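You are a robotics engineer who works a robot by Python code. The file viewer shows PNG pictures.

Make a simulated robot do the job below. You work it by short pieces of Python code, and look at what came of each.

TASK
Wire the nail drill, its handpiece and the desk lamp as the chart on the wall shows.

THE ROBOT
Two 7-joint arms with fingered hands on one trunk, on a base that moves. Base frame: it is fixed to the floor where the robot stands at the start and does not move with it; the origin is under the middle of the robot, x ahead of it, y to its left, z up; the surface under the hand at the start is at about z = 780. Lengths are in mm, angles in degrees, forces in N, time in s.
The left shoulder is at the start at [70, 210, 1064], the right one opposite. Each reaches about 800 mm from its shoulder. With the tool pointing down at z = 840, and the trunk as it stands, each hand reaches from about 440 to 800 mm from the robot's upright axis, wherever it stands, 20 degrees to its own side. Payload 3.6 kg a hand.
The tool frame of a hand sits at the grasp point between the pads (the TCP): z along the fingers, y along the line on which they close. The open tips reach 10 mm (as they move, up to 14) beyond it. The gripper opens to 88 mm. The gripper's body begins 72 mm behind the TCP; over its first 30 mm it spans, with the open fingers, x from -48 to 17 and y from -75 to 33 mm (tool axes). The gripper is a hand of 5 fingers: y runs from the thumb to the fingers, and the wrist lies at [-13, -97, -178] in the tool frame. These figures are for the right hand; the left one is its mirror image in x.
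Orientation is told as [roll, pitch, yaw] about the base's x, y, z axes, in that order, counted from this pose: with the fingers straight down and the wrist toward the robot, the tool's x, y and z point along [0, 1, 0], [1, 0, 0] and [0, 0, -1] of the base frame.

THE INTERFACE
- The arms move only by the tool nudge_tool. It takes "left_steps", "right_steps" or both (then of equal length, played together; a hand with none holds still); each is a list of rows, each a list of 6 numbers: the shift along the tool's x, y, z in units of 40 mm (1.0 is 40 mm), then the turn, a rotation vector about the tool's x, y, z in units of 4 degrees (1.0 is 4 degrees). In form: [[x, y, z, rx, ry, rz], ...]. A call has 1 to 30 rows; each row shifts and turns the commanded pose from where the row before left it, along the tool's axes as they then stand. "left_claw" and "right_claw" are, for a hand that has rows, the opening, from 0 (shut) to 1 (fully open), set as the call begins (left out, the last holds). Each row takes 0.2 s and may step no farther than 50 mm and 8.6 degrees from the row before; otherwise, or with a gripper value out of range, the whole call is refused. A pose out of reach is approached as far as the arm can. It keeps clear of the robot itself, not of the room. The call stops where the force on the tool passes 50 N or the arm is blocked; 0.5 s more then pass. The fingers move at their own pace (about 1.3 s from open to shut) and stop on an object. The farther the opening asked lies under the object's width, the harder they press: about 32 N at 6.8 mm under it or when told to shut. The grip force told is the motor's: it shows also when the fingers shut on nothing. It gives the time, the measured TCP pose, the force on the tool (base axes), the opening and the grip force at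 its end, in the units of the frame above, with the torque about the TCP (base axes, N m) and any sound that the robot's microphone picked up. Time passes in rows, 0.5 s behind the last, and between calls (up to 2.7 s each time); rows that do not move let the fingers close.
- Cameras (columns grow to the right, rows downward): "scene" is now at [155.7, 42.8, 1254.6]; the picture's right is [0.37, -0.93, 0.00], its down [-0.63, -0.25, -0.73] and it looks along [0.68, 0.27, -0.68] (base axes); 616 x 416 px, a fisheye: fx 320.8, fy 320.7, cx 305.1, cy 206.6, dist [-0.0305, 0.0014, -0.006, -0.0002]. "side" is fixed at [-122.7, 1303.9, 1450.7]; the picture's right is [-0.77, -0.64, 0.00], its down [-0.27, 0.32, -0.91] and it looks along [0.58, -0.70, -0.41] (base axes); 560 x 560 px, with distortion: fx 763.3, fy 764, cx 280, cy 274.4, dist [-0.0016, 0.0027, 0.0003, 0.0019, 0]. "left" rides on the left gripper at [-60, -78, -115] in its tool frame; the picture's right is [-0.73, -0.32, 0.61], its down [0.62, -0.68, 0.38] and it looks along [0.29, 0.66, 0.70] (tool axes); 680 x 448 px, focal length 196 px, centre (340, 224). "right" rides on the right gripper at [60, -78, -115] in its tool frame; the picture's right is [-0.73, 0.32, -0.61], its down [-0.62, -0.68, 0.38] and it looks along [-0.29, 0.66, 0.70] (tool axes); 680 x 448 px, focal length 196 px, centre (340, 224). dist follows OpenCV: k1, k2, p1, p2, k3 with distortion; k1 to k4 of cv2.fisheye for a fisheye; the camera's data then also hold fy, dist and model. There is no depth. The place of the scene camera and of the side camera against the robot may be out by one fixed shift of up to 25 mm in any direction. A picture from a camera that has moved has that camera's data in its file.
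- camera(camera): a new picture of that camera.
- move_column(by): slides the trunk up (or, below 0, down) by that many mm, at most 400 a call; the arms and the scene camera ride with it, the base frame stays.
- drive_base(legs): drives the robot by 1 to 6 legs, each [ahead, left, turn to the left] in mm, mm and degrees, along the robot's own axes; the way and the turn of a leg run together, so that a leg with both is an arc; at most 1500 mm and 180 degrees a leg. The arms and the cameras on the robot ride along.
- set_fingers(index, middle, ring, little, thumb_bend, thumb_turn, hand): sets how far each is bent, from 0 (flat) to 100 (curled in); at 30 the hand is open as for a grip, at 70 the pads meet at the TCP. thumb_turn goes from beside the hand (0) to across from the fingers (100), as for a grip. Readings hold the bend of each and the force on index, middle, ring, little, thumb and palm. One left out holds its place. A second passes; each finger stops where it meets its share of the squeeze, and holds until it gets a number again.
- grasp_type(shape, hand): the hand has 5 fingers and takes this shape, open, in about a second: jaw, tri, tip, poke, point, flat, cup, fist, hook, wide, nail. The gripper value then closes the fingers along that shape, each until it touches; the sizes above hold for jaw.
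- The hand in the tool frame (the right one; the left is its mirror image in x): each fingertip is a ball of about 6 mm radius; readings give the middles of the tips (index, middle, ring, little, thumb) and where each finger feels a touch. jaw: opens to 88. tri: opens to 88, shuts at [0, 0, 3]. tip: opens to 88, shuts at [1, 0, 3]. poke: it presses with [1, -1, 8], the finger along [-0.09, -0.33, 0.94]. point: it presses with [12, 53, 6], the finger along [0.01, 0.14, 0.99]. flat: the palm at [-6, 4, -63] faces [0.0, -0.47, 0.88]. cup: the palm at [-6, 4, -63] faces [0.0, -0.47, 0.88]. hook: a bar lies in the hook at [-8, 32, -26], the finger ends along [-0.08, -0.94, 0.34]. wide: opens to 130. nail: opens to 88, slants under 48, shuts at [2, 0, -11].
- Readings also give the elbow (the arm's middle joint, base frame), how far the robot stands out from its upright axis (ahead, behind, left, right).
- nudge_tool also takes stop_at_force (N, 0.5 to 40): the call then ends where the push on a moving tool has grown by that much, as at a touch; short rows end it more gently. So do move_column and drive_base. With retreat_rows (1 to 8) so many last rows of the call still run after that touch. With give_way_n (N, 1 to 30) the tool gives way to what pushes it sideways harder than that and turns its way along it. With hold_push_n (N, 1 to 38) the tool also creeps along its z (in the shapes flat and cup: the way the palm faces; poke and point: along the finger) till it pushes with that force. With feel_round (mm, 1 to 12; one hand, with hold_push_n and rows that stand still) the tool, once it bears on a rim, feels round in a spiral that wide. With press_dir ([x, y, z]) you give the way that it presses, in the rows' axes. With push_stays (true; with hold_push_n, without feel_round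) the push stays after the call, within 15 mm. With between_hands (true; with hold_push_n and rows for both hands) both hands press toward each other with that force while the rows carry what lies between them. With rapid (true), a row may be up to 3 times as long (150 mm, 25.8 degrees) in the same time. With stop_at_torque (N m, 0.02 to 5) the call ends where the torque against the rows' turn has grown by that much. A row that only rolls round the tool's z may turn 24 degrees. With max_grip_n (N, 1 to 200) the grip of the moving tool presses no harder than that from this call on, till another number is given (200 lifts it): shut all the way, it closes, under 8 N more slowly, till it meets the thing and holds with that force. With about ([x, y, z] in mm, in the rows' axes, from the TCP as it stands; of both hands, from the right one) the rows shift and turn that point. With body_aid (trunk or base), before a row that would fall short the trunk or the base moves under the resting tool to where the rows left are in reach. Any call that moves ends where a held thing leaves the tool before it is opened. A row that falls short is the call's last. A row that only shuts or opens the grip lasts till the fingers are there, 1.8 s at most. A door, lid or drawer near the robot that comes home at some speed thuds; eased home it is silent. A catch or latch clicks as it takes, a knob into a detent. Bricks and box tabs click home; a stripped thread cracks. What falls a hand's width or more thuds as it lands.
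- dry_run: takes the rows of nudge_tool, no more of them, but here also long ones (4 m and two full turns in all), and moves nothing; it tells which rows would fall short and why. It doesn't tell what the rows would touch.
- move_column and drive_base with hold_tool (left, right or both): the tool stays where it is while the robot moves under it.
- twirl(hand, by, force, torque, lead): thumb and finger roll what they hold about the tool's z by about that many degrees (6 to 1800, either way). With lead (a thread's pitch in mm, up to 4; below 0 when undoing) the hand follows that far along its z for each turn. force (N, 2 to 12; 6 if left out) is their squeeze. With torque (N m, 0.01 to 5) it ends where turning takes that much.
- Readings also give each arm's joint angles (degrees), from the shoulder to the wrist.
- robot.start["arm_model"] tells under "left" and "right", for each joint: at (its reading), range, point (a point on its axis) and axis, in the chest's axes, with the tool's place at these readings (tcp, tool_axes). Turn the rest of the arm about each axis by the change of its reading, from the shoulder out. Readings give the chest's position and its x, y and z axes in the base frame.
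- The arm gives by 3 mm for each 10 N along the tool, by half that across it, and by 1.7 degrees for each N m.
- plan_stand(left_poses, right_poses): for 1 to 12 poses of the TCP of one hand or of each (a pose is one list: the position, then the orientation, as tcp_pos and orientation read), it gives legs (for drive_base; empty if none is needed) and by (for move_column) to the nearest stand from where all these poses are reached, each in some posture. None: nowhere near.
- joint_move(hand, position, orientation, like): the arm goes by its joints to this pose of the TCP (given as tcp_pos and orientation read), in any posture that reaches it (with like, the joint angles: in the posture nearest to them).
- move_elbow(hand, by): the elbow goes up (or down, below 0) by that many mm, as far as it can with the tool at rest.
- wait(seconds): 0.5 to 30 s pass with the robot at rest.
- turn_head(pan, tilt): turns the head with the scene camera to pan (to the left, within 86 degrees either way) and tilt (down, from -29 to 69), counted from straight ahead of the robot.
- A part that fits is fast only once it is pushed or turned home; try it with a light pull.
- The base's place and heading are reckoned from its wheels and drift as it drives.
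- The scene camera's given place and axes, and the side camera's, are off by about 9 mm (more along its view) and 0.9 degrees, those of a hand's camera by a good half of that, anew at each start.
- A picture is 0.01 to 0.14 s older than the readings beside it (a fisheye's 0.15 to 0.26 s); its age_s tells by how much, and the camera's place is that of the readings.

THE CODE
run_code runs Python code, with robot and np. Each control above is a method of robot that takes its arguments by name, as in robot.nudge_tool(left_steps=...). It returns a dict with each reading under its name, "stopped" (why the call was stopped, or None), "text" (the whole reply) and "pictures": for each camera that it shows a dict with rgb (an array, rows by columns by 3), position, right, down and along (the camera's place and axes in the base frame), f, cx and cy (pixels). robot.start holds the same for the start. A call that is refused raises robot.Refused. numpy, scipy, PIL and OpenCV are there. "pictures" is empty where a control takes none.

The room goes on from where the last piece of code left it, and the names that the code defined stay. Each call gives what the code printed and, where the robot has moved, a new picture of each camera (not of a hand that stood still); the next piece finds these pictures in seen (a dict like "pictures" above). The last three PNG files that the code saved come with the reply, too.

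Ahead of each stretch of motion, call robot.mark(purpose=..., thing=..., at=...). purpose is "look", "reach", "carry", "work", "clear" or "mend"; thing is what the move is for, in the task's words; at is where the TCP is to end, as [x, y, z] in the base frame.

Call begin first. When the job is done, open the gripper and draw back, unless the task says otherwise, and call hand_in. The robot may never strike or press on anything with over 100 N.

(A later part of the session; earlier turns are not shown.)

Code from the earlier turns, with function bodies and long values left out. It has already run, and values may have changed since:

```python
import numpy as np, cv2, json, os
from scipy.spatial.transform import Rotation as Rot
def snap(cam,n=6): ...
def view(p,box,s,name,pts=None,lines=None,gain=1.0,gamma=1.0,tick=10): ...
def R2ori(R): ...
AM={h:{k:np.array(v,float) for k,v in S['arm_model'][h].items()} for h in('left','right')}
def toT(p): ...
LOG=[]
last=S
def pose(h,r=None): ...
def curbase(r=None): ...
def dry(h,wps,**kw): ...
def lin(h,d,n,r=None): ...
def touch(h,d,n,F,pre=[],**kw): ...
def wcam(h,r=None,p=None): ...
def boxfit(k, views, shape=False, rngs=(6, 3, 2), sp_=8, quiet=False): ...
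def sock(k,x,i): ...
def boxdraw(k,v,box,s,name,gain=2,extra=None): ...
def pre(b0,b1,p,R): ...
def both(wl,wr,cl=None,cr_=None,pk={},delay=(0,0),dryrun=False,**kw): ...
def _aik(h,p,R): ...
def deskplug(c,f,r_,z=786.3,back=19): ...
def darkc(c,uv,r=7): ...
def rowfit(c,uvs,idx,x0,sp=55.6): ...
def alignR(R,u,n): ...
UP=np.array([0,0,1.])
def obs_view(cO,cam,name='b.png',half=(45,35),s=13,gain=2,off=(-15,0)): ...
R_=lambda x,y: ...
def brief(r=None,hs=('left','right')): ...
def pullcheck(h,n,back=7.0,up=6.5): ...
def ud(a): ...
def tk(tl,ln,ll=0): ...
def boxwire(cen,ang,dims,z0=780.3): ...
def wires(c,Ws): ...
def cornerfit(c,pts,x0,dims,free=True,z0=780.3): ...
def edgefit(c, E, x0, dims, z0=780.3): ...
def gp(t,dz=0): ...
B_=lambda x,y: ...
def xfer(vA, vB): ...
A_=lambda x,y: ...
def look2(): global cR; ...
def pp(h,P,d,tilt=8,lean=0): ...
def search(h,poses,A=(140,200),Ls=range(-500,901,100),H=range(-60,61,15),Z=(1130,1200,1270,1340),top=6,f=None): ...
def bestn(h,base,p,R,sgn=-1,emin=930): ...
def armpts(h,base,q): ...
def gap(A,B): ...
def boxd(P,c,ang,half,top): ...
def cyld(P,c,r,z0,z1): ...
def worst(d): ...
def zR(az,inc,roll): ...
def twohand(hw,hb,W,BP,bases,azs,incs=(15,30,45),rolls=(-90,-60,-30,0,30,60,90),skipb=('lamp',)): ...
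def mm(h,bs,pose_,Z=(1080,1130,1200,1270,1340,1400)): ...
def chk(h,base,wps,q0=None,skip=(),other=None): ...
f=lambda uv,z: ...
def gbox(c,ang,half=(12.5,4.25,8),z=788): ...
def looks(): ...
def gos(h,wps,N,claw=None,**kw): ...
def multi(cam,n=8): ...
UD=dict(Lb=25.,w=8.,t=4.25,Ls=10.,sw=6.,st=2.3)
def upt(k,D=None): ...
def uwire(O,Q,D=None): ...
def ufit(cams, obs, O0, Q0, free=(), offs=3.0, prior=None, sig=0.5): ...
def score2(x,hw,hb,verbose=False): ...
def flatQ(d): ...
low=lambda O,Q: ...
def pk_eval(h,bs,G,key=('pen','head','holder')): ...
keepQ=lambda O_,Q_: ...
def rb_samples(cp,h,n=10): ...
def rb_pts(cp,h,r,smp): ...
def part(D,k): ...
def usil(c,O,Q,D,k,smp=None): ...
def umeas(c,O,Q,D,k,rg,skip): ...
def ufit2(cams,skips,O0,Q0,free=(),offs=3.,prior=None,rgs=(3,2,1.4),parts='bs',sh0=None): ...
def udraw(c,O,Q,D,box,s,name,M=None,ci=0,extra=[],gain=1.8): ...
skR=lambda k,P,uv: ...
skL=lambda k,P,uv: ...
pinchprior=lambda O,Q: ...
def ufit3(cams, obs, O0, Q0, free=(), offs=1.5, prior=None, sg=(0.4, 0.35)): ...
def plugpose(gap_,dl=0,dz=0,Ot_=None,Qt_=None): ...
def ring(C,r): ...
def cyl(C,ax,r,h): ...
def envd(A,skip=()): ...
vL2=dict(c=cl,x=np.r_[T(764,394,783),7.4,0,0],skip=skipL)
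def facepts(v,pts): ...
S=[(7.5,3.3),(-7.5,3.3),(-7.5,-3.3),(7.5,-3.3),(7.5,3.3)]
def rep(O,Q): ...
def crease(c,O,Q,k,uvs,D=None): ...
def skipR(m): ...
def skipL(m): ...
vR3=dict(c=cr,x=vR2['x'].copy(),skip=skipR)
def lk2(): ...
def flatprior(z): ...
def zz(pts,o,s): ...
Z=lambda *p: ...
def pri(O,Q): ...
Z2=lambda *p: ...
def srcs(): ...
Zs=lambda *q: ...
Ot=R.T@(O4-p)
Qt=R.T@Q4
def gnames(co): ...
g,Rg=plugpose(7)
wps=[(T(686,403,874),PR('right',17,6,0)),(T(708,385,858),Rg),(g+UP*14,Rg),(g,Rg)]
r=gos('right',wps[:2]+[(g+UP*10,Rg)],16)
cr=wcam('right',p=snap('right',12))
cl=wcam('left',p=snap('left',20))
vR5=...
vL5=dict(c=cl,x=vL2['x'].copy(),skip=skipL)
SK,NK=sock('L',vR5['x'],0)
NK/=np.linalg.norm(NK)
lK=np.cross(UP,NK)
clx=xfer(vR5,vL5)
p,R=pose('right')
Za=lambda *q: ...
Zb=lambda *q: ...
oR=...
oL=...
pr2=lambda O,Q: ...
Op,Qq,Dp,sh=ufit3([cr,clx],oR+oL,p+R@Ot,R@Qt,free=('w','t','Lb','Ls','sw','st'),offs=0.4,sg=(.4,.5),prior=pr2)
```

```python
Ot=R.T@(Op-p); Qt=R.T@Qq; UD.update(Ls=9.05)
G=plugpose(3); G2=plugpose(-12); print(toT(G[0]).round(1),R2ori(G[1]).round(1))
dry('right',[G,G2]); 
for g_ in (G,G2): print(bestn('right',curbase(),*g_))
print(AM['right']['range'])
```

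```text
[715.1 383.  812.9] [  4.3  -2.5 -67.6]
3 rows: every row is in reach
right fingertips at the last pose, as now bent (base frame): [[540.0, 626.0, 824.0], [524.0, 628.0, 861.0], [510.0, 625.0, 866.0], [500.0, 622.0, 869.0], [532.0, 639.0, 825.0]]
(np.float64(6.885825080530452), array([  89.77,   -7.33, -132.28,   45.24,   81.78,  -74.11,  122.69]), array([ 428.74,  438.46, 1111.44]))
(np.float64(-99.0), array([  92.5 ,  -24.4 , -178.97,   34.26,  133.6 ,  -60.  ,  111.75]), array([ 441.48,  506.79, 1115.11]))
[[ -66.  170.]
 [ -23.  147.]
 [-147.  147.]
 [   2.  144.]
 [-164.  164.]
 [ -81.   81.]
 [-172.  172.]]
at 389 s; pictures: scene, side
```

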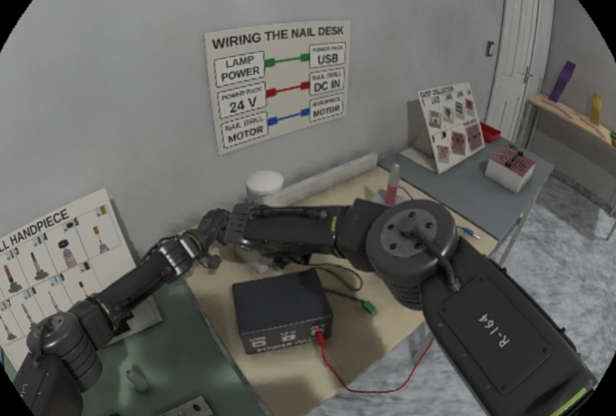

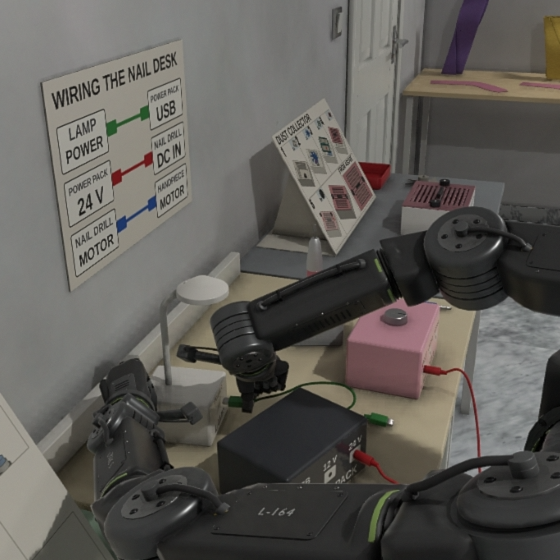

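```python
Qt=Qt@Rot.from_rotvec([np.radians(-1.5),0,0]).as_matrix()   # leave the small roll as it is (eases the wrist)
G=plugpose(3,dl=0.2,dz=0.2); print(toT(G[0]).round(1),R2ori(G[1]).round(1))
robot.mark(purpose='work',thing='green USB plug into LAMP POWER',at=plugpose(-9)[0].round().tolist())
r=gos('right',[G],4); p,R=pose('right'); rep(p+R@Ot,R@Qt)
def lk2():
    global cr,cl
    cr=wcam('right',p=snap('right',8)); cl=wcam('left',p=snap('left',16)); p,R=pose('right'); c=dict(clx); c['rgb']=cl['rgb']
    udraw(cr,p+R@Ot,R@Qt,UD,(270,205,360,280),11,'a.png'); udraw(c,p+R@Ot,R@Qt,UD,(470,235,610,305),8,'b.png',extra=[facepts(vL5,S)],gain=1.6)
print(np.shape(S)); lk2()
```

```text
[715.1 383.4 813.1] [  4.1  -1.  -67.6]
t 389.7 stopped: None base [-114.5, 759.1, -6.5] chest [-113.9, 756.3, 1130.9]
right T [714.7 383.  812.8] ori [4.1, -1.1, -67.6] F [-1.1, -0.8, 0.2] M [0.01, -0.01, 0.03] open 1.0 grip 5.0 
    q [85.9, -2.7, -118.0, 47.5, 68.9, -79.9, 121.3] ff [3.2, 0.1, 0.0, 0.1, 3.3, 0.1]
tip: gap 3.4 left -0.2 up -0.1 | yaw -0.0 pitch -0.0 roll -0.1
(5, 2)
at 390 s; pictures: scene, right, side, a.png, b.png
```

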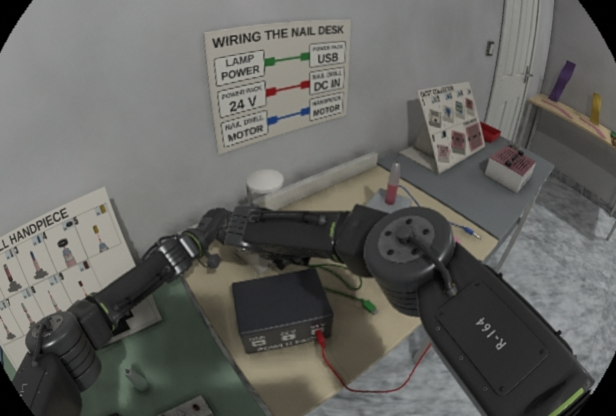

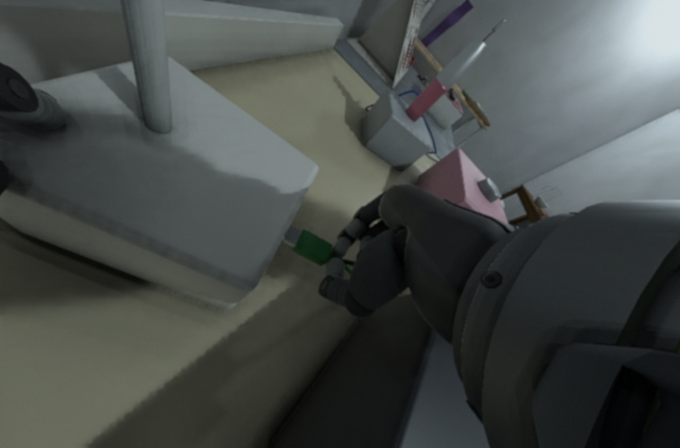

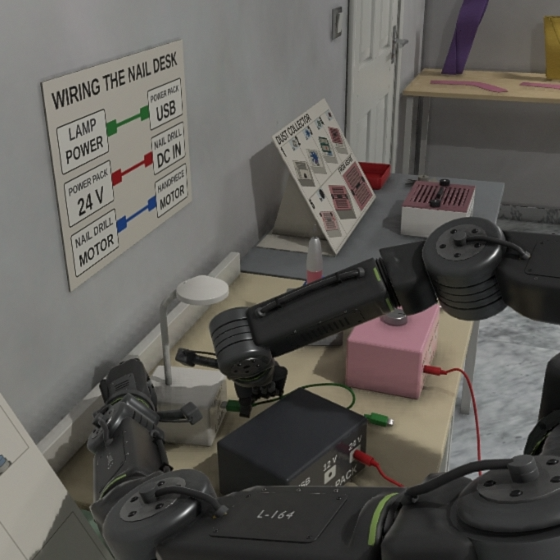

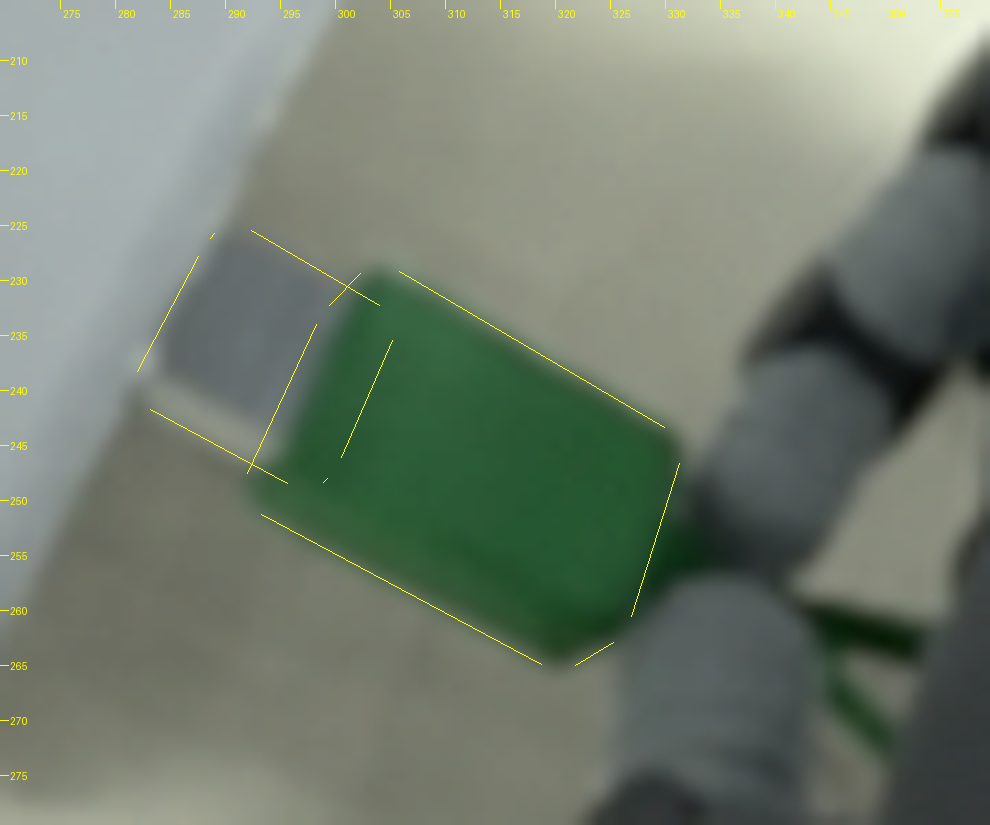

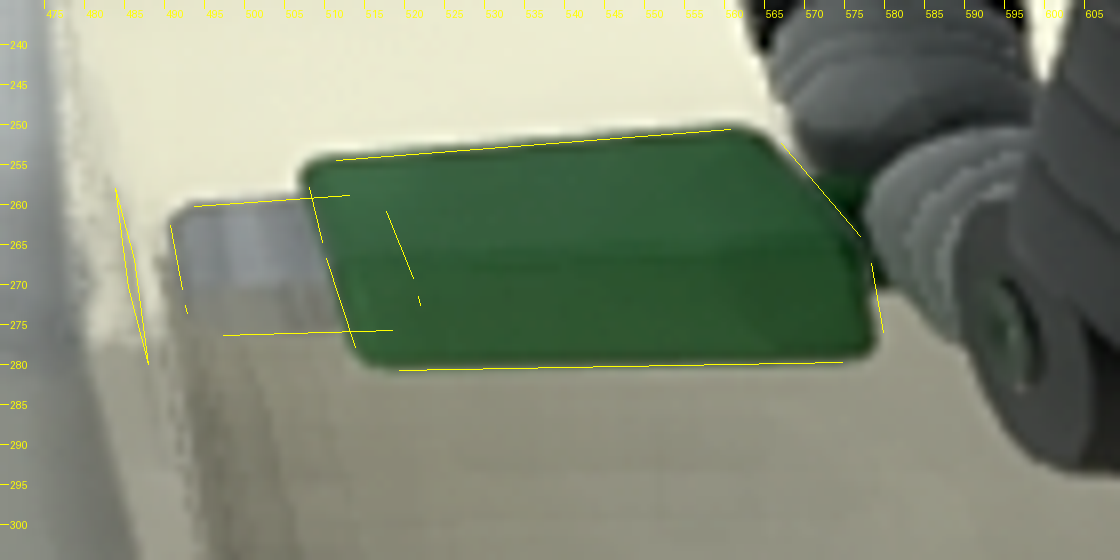

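```python
r=touch('right',NK*11+lK*0.7+UP*0.2,11,3.0); p,R=pose('right'); rep(p+R@Ot,R@Qt); print(r.get('right_touch')); F=np.array(r['right_contact_force']); print('F',F@NK,F@lK,F[2]); lk2()
```

```text
t 391.8 stopped: stopped in row 8 (right hand): the force on the tool changed by as much as was asked; the commanded pose now lies on the row's line, as far along as the tool got base [-114.5, 759.1, -6.5] chest [-114.3, 756.4, 1133.2]
right T [720.9 384.1 814.3] ori [4.2, -1.1, -67.5] F [-1.4, -1.0, -0.4] M [0.0, -0.02, -0.01] open 0.9 grip 4.8 
    q [83.7, -3.8, -114.4, 43.7, 65.5, -80.7, 119.0] ff [4.0, 0.0, 0.0, 0.1, 3.8, 0.0]
tip: gap -2.8 left 0.2 up 1.5 | yaw 0.1 pitch 0.1 roll -0.1
[[3.6, 0.3, -8.5], None, None, None, [3.5, -6.2, -7.8]]
F -1.7093722024995532 -0.1950555647035641 -0.4
at 392 s; pictures: scene, right, side, a.png, b.png
```

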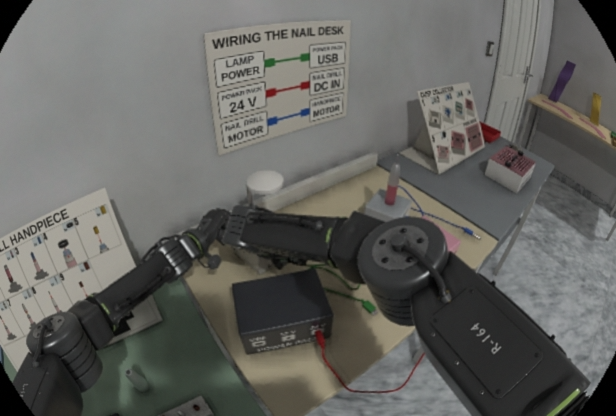

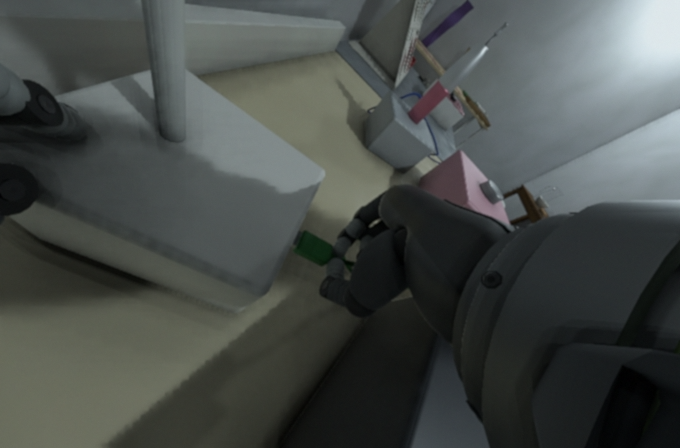

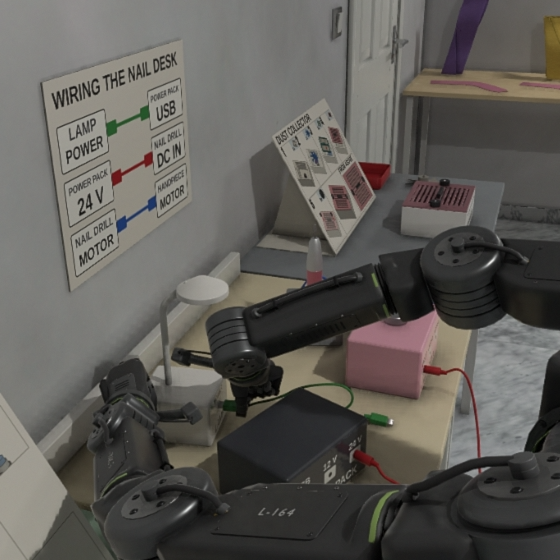

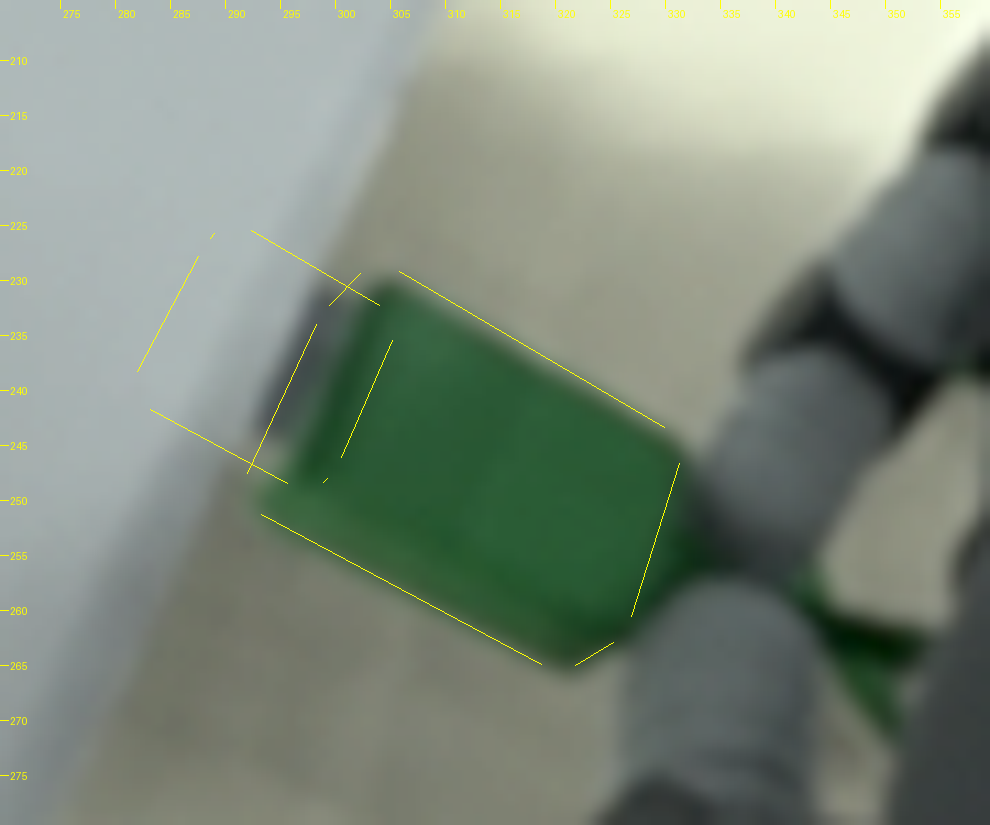

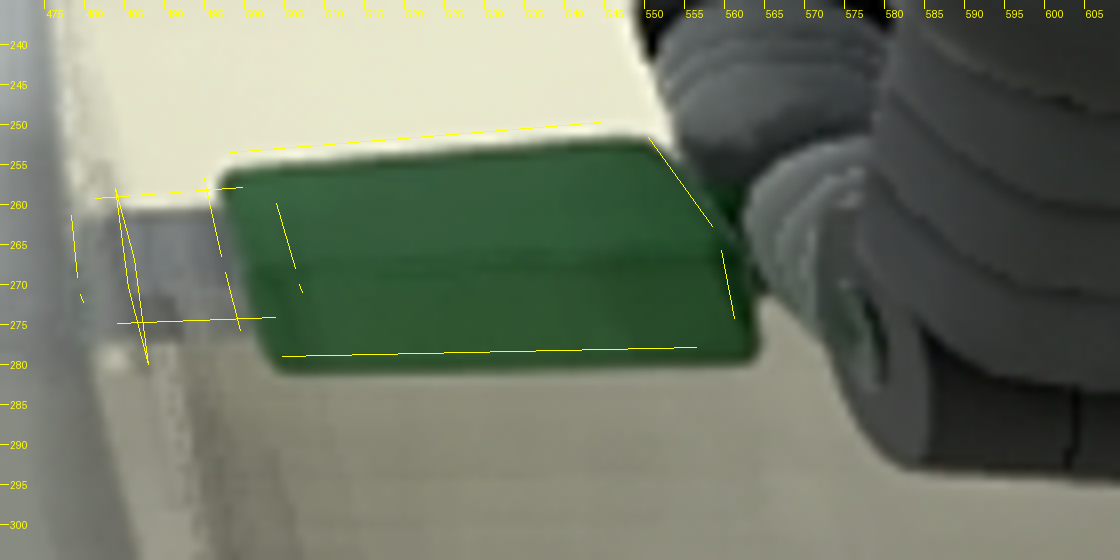

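```python
cl=wcam('left',p=snap('left',32)); a_=cl['rgb'].astype(float)
view(dict(rgb=np.clip((a_-a_[250:295,478:496].min())*2.6,0,255)),(472,245,522,295),20,'b.png',tick=5)
vL6=dict(c=cl,x=vL5['x'].copy(),skip=lambda m:skipL(m) or (m[1][0]>478 and m[1][1]<283)); boxfit('L',[vL6],rngs=(3,2,1.5))
view(dict(rgb=np.clip((a_-a_[250:295,478:496].min())*2.6,0,255)),(472,245,522,295),20,'a.png',tick=5,lines=[facepts(vL6,S)])
brief(last,('left',)); print(S)
```

```text
view 0 n 44 [762.72 395.44 782.28] [ 7.41 -0.23  0.05] sd [0.25 0.32 0.33 0.2 ]
t 391.8 stopped: stopped in row 8 (right hand): the force on the tool changed by as much as was asked; the commanded pose now lies on the row's line, as far along as the tool got base [-114.5, 759.1, -6.5] chest [-114.3, 756.4, 1133.2]
left T [849.8 433.2 852.6] ori [-27.0, -38.2, -19.7] F [-1.9, 1.5, 15.8] M [-0.06, -0.07, -0.01] open 0.0 grip 0.1 
    q [64.0, 19.0, -81.3, 46.9, 26.4, 8.3, 65.3] ff [15.8, 0.0, 0.1, 0.1, 0.1, 0.0]
[(7.5, 3.3), (-7.5, 3.3), (-7.5, -3.3), (7.5, -3.3), (7.5, 3.3)]
at 392 s; pictures: b.png, a.png
```

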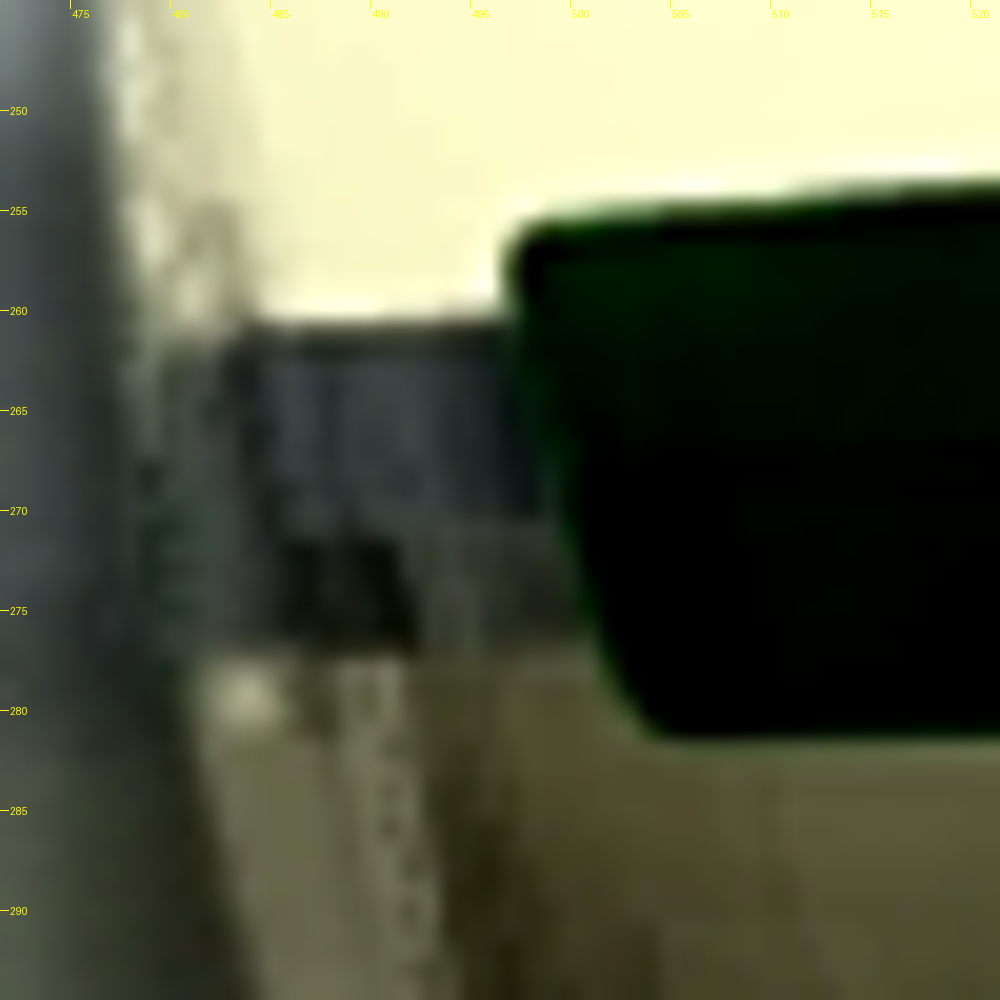

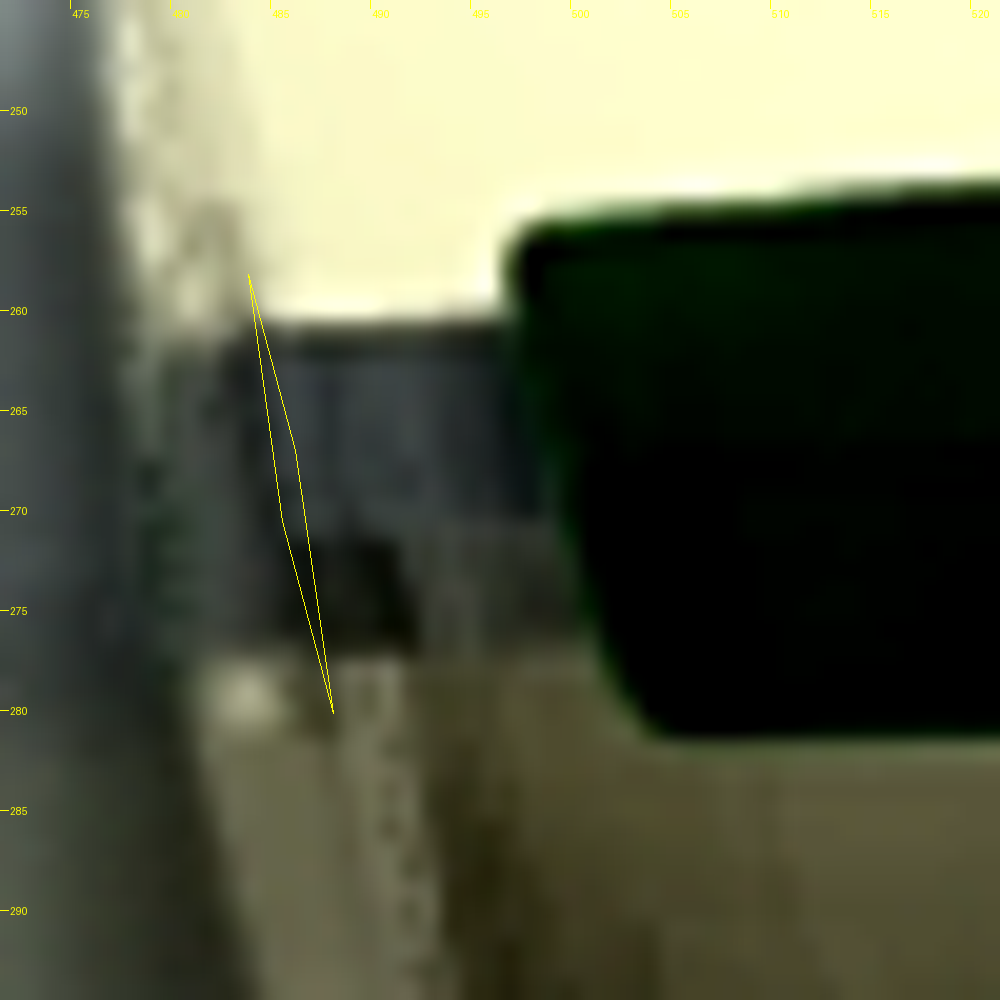

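```python
r=touch('right',NK*7,8,7.0,pre=lin('right',-lK*0.5+UP*0.25+NK*0.3,1)); p,R=pose('right'); rep(p+R@Ot,R@Qt); print(r.get('right_touch')); F=np.array(r['right_contact_force']); print('F',F@NK,F@lK,F[2]); lk2()
```

```text
t 394.1 stopped: stopped in row 9 (right hand): the force on the tool changed by as much as was asked; the commanded pose now lies on the row's line, as far along as the tool got base [-114.5, 759.1, -6.5] chest [-114.8, 756.2, 1133.2]
right T [724.  383.3 813.8] ori [4.2, -1.1, -67.4] F [-3.9, -2.3, 1.5] M [0.0, -0.06, 0.03] open 1.0 grip 5.0 
    q [83.0, -5.1, -114.1, 40.8, 65.4, -80.2, 117.5] ff [6.2, 0.0, 0.1, 0.0, 5.9, 0.0]
tip: gap -5.8 left -0.9 up 1.0 | yaw 0.2 pitch 0.1 roll -0.1
[[4.8, 0.7, -8.0], None, None, None, [3.8, -6.6, -9.0]]
F -4.526137187633431 -0.11866827175674359 1.5
at 394 s; pictures: scene, right, side, a.png, b.png
```

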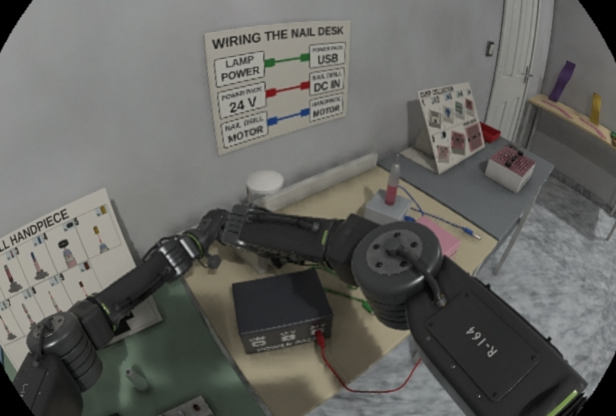

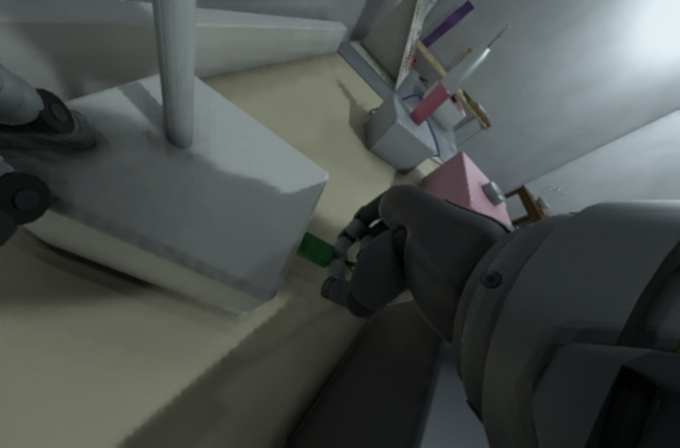

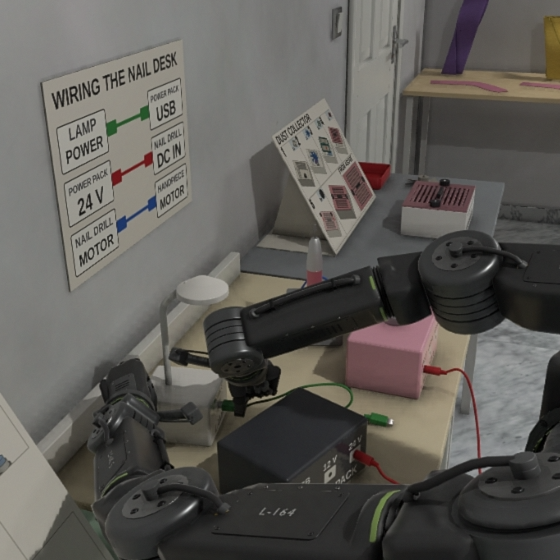

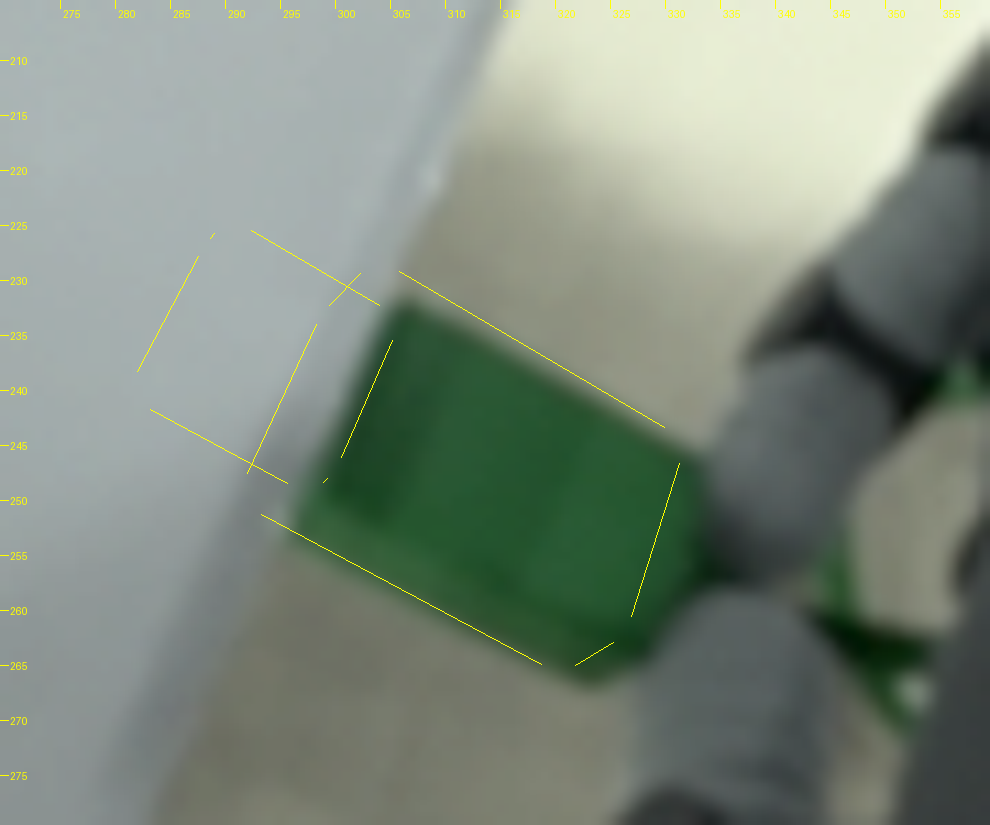

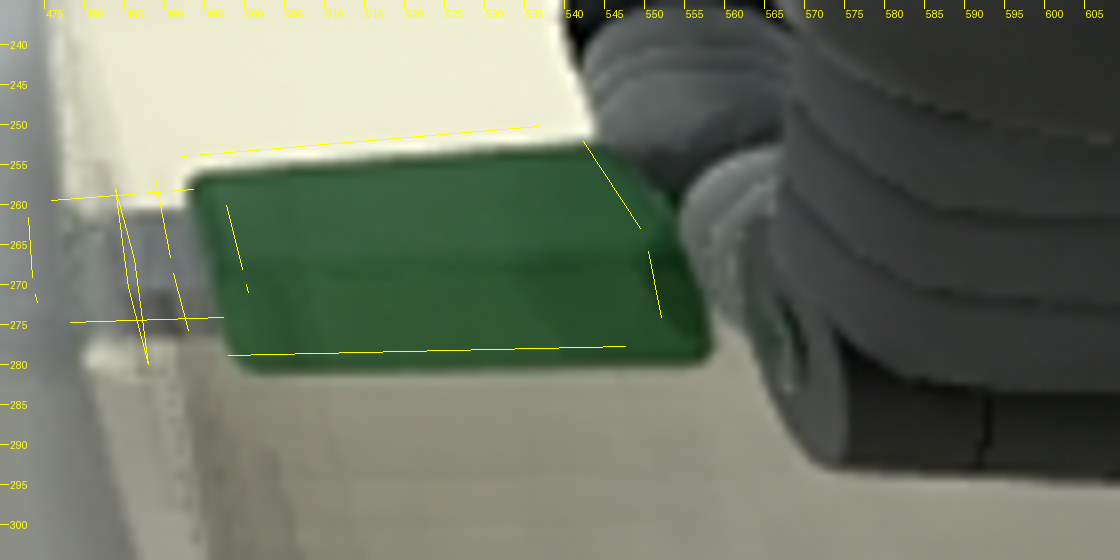

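```python
r=touch('right',NK*10+lK*0.6-UP*0.3,10,9.0); p,R=pose('right'); rep(p+R@Ot,R@Qt); print(r.get('right_touch')); F=np.array(r['right_contact_force']); print('F',F@NK,F@lK,F[2]); brief(r,('left',)); lk2()
```

```text
t 396.5 stopped: stopped in row 10 (right hand): the force on the tool changed by as much as was asked; the commanded pose now lies on the row's line, as far along as the tool got base [-114.5, 759.1, -6.4] chest [-114.7, 757.6, 1134.9]
right T [730.  384.5 812.8] ori [4.2, -1.1, -67.4] F [-5.7, -1.8, 0.4] M [0.04, -0.05, 0.04] open 1.2 grip 4.9 
    q [80.3, -6.6, -109.1, 36.2, 60.5, -80.8, 114.7] ff [6.6, 0.1, 0.0, 0.0, 6.5, 0.0]
   >>> ['heard: snap']
tip: gap -11.9 left -0.5 up -0.0 | yaw 0.2 pitch 0.1 roll -0.1
[[3.5, 2.0, -8.7], None, None, None, [3.6, -7.5, -9.6]]
F -5.857411093311812 1.1919460071445007 0.4
t 396.5 stopped: stopped in row 10 (right hand): the force on the tool changed by as much as was asked; the commanded pose now lies on the row's line, as far along as the tool got base [-114.5, 759.1, -6.4] chest [-114.7, 757.6, 1134.9]
left T [849.7 433.2 852.5] ori [-26.9, -38.2, -19.6] F [-1.2, 2.0, 15.1] M [-0.09, -0.1, -0.02] open 0.0 grip 0.0 
    q [63.9, 18.6, -81.5, 46.1, 26.3, 8.8, 65.3] ff [15.3, 0.0, 0.0, 0.0, 0.1, 0.0]
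   >>> ['heard: snap']
at 397 s; pictures: scene, right, side, a.png, b.png
```

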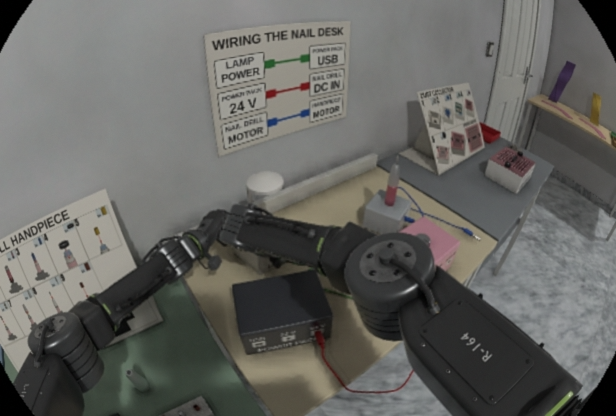

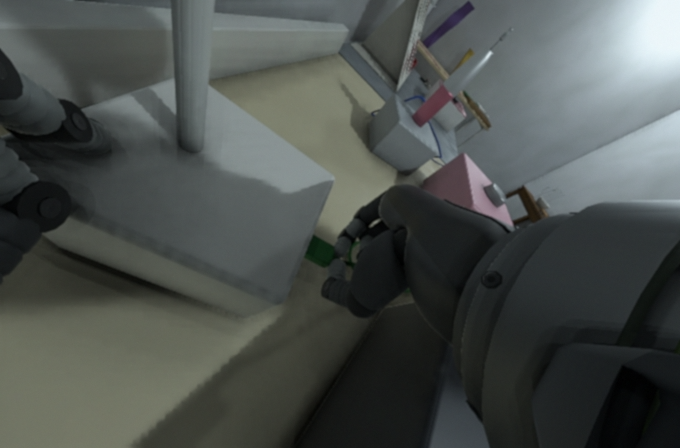

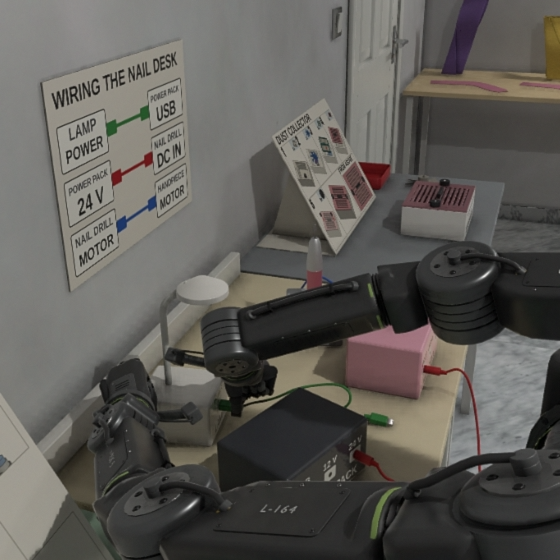

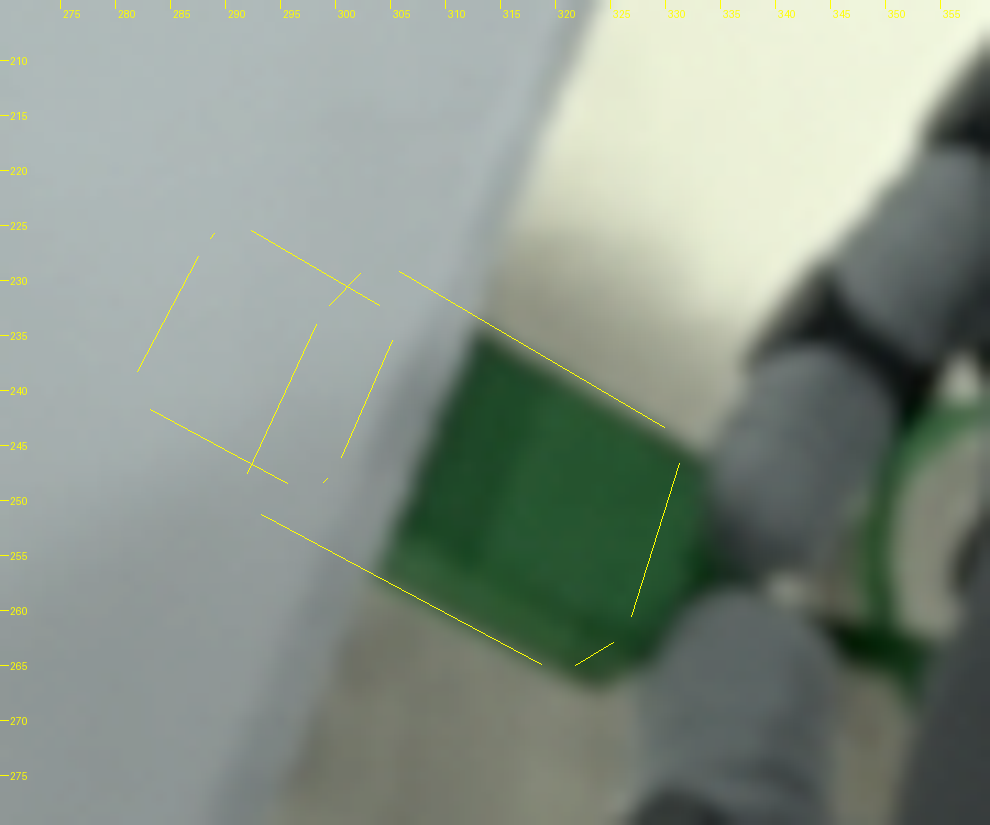

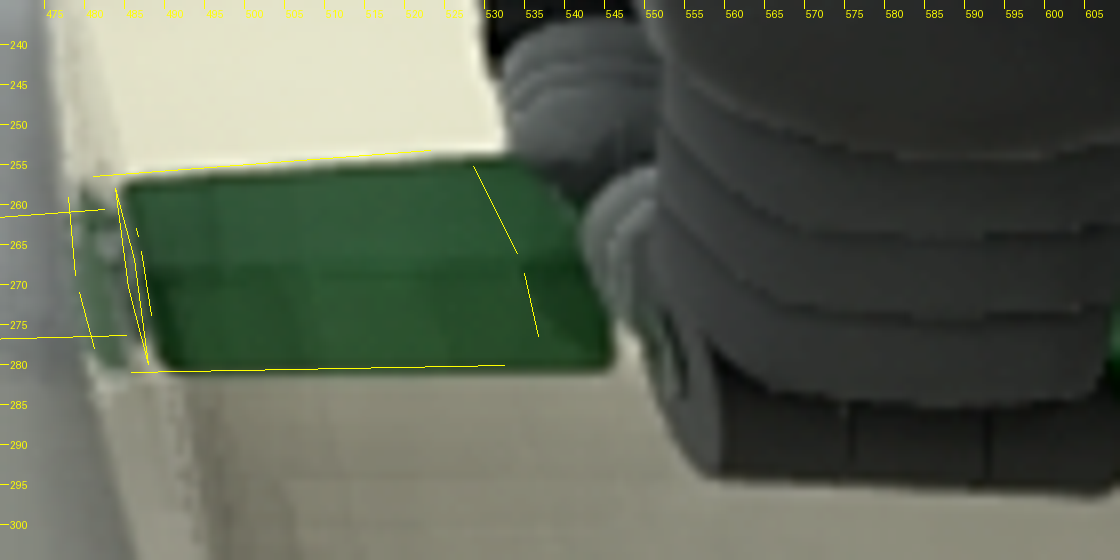

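```python
p0_=pose('right')[0]
robot.mark(purpose='work',thing='light pull on the green plug in the lamp',at=(p0_-NK*4).round().tolist())
r=touch('right',-NK*6,6,8.5); p,R=pose('right'); print('moved',(p-p0_)@NK,r.get('right_touch')); F=np.array(r['right_contact_force']); print('F',F@NK,F@lK,F[2]); lk2()
```

```text
t 398.2 stopped: None base [-114.5, 759.1, -6.5] chest [-112.5, 757.9, 1137.5]
right T [725.2 384.9 815. ] ori [4.1, -1.1, -67.5] F [1.0, 0.4, 0.2] M [0.03, 0.03, -0.01] open 0.0 grip 2.6 
    q [81.5, -5.2, -111.5, 40.0, 62.5, -80.8, 117.1] ff [2.6, 0.1, 0.0, 0.1, 2.9, 0.1]
moved -4.701494850815518 [[1.7, 0.6, -7.2], None, None, None, [5.2, -6.0, -6.8]]
F 1.068477842219177 -0.13548099751127973 0.2
at 398 s; pictures: scene, right, side, a.png, b.png
```

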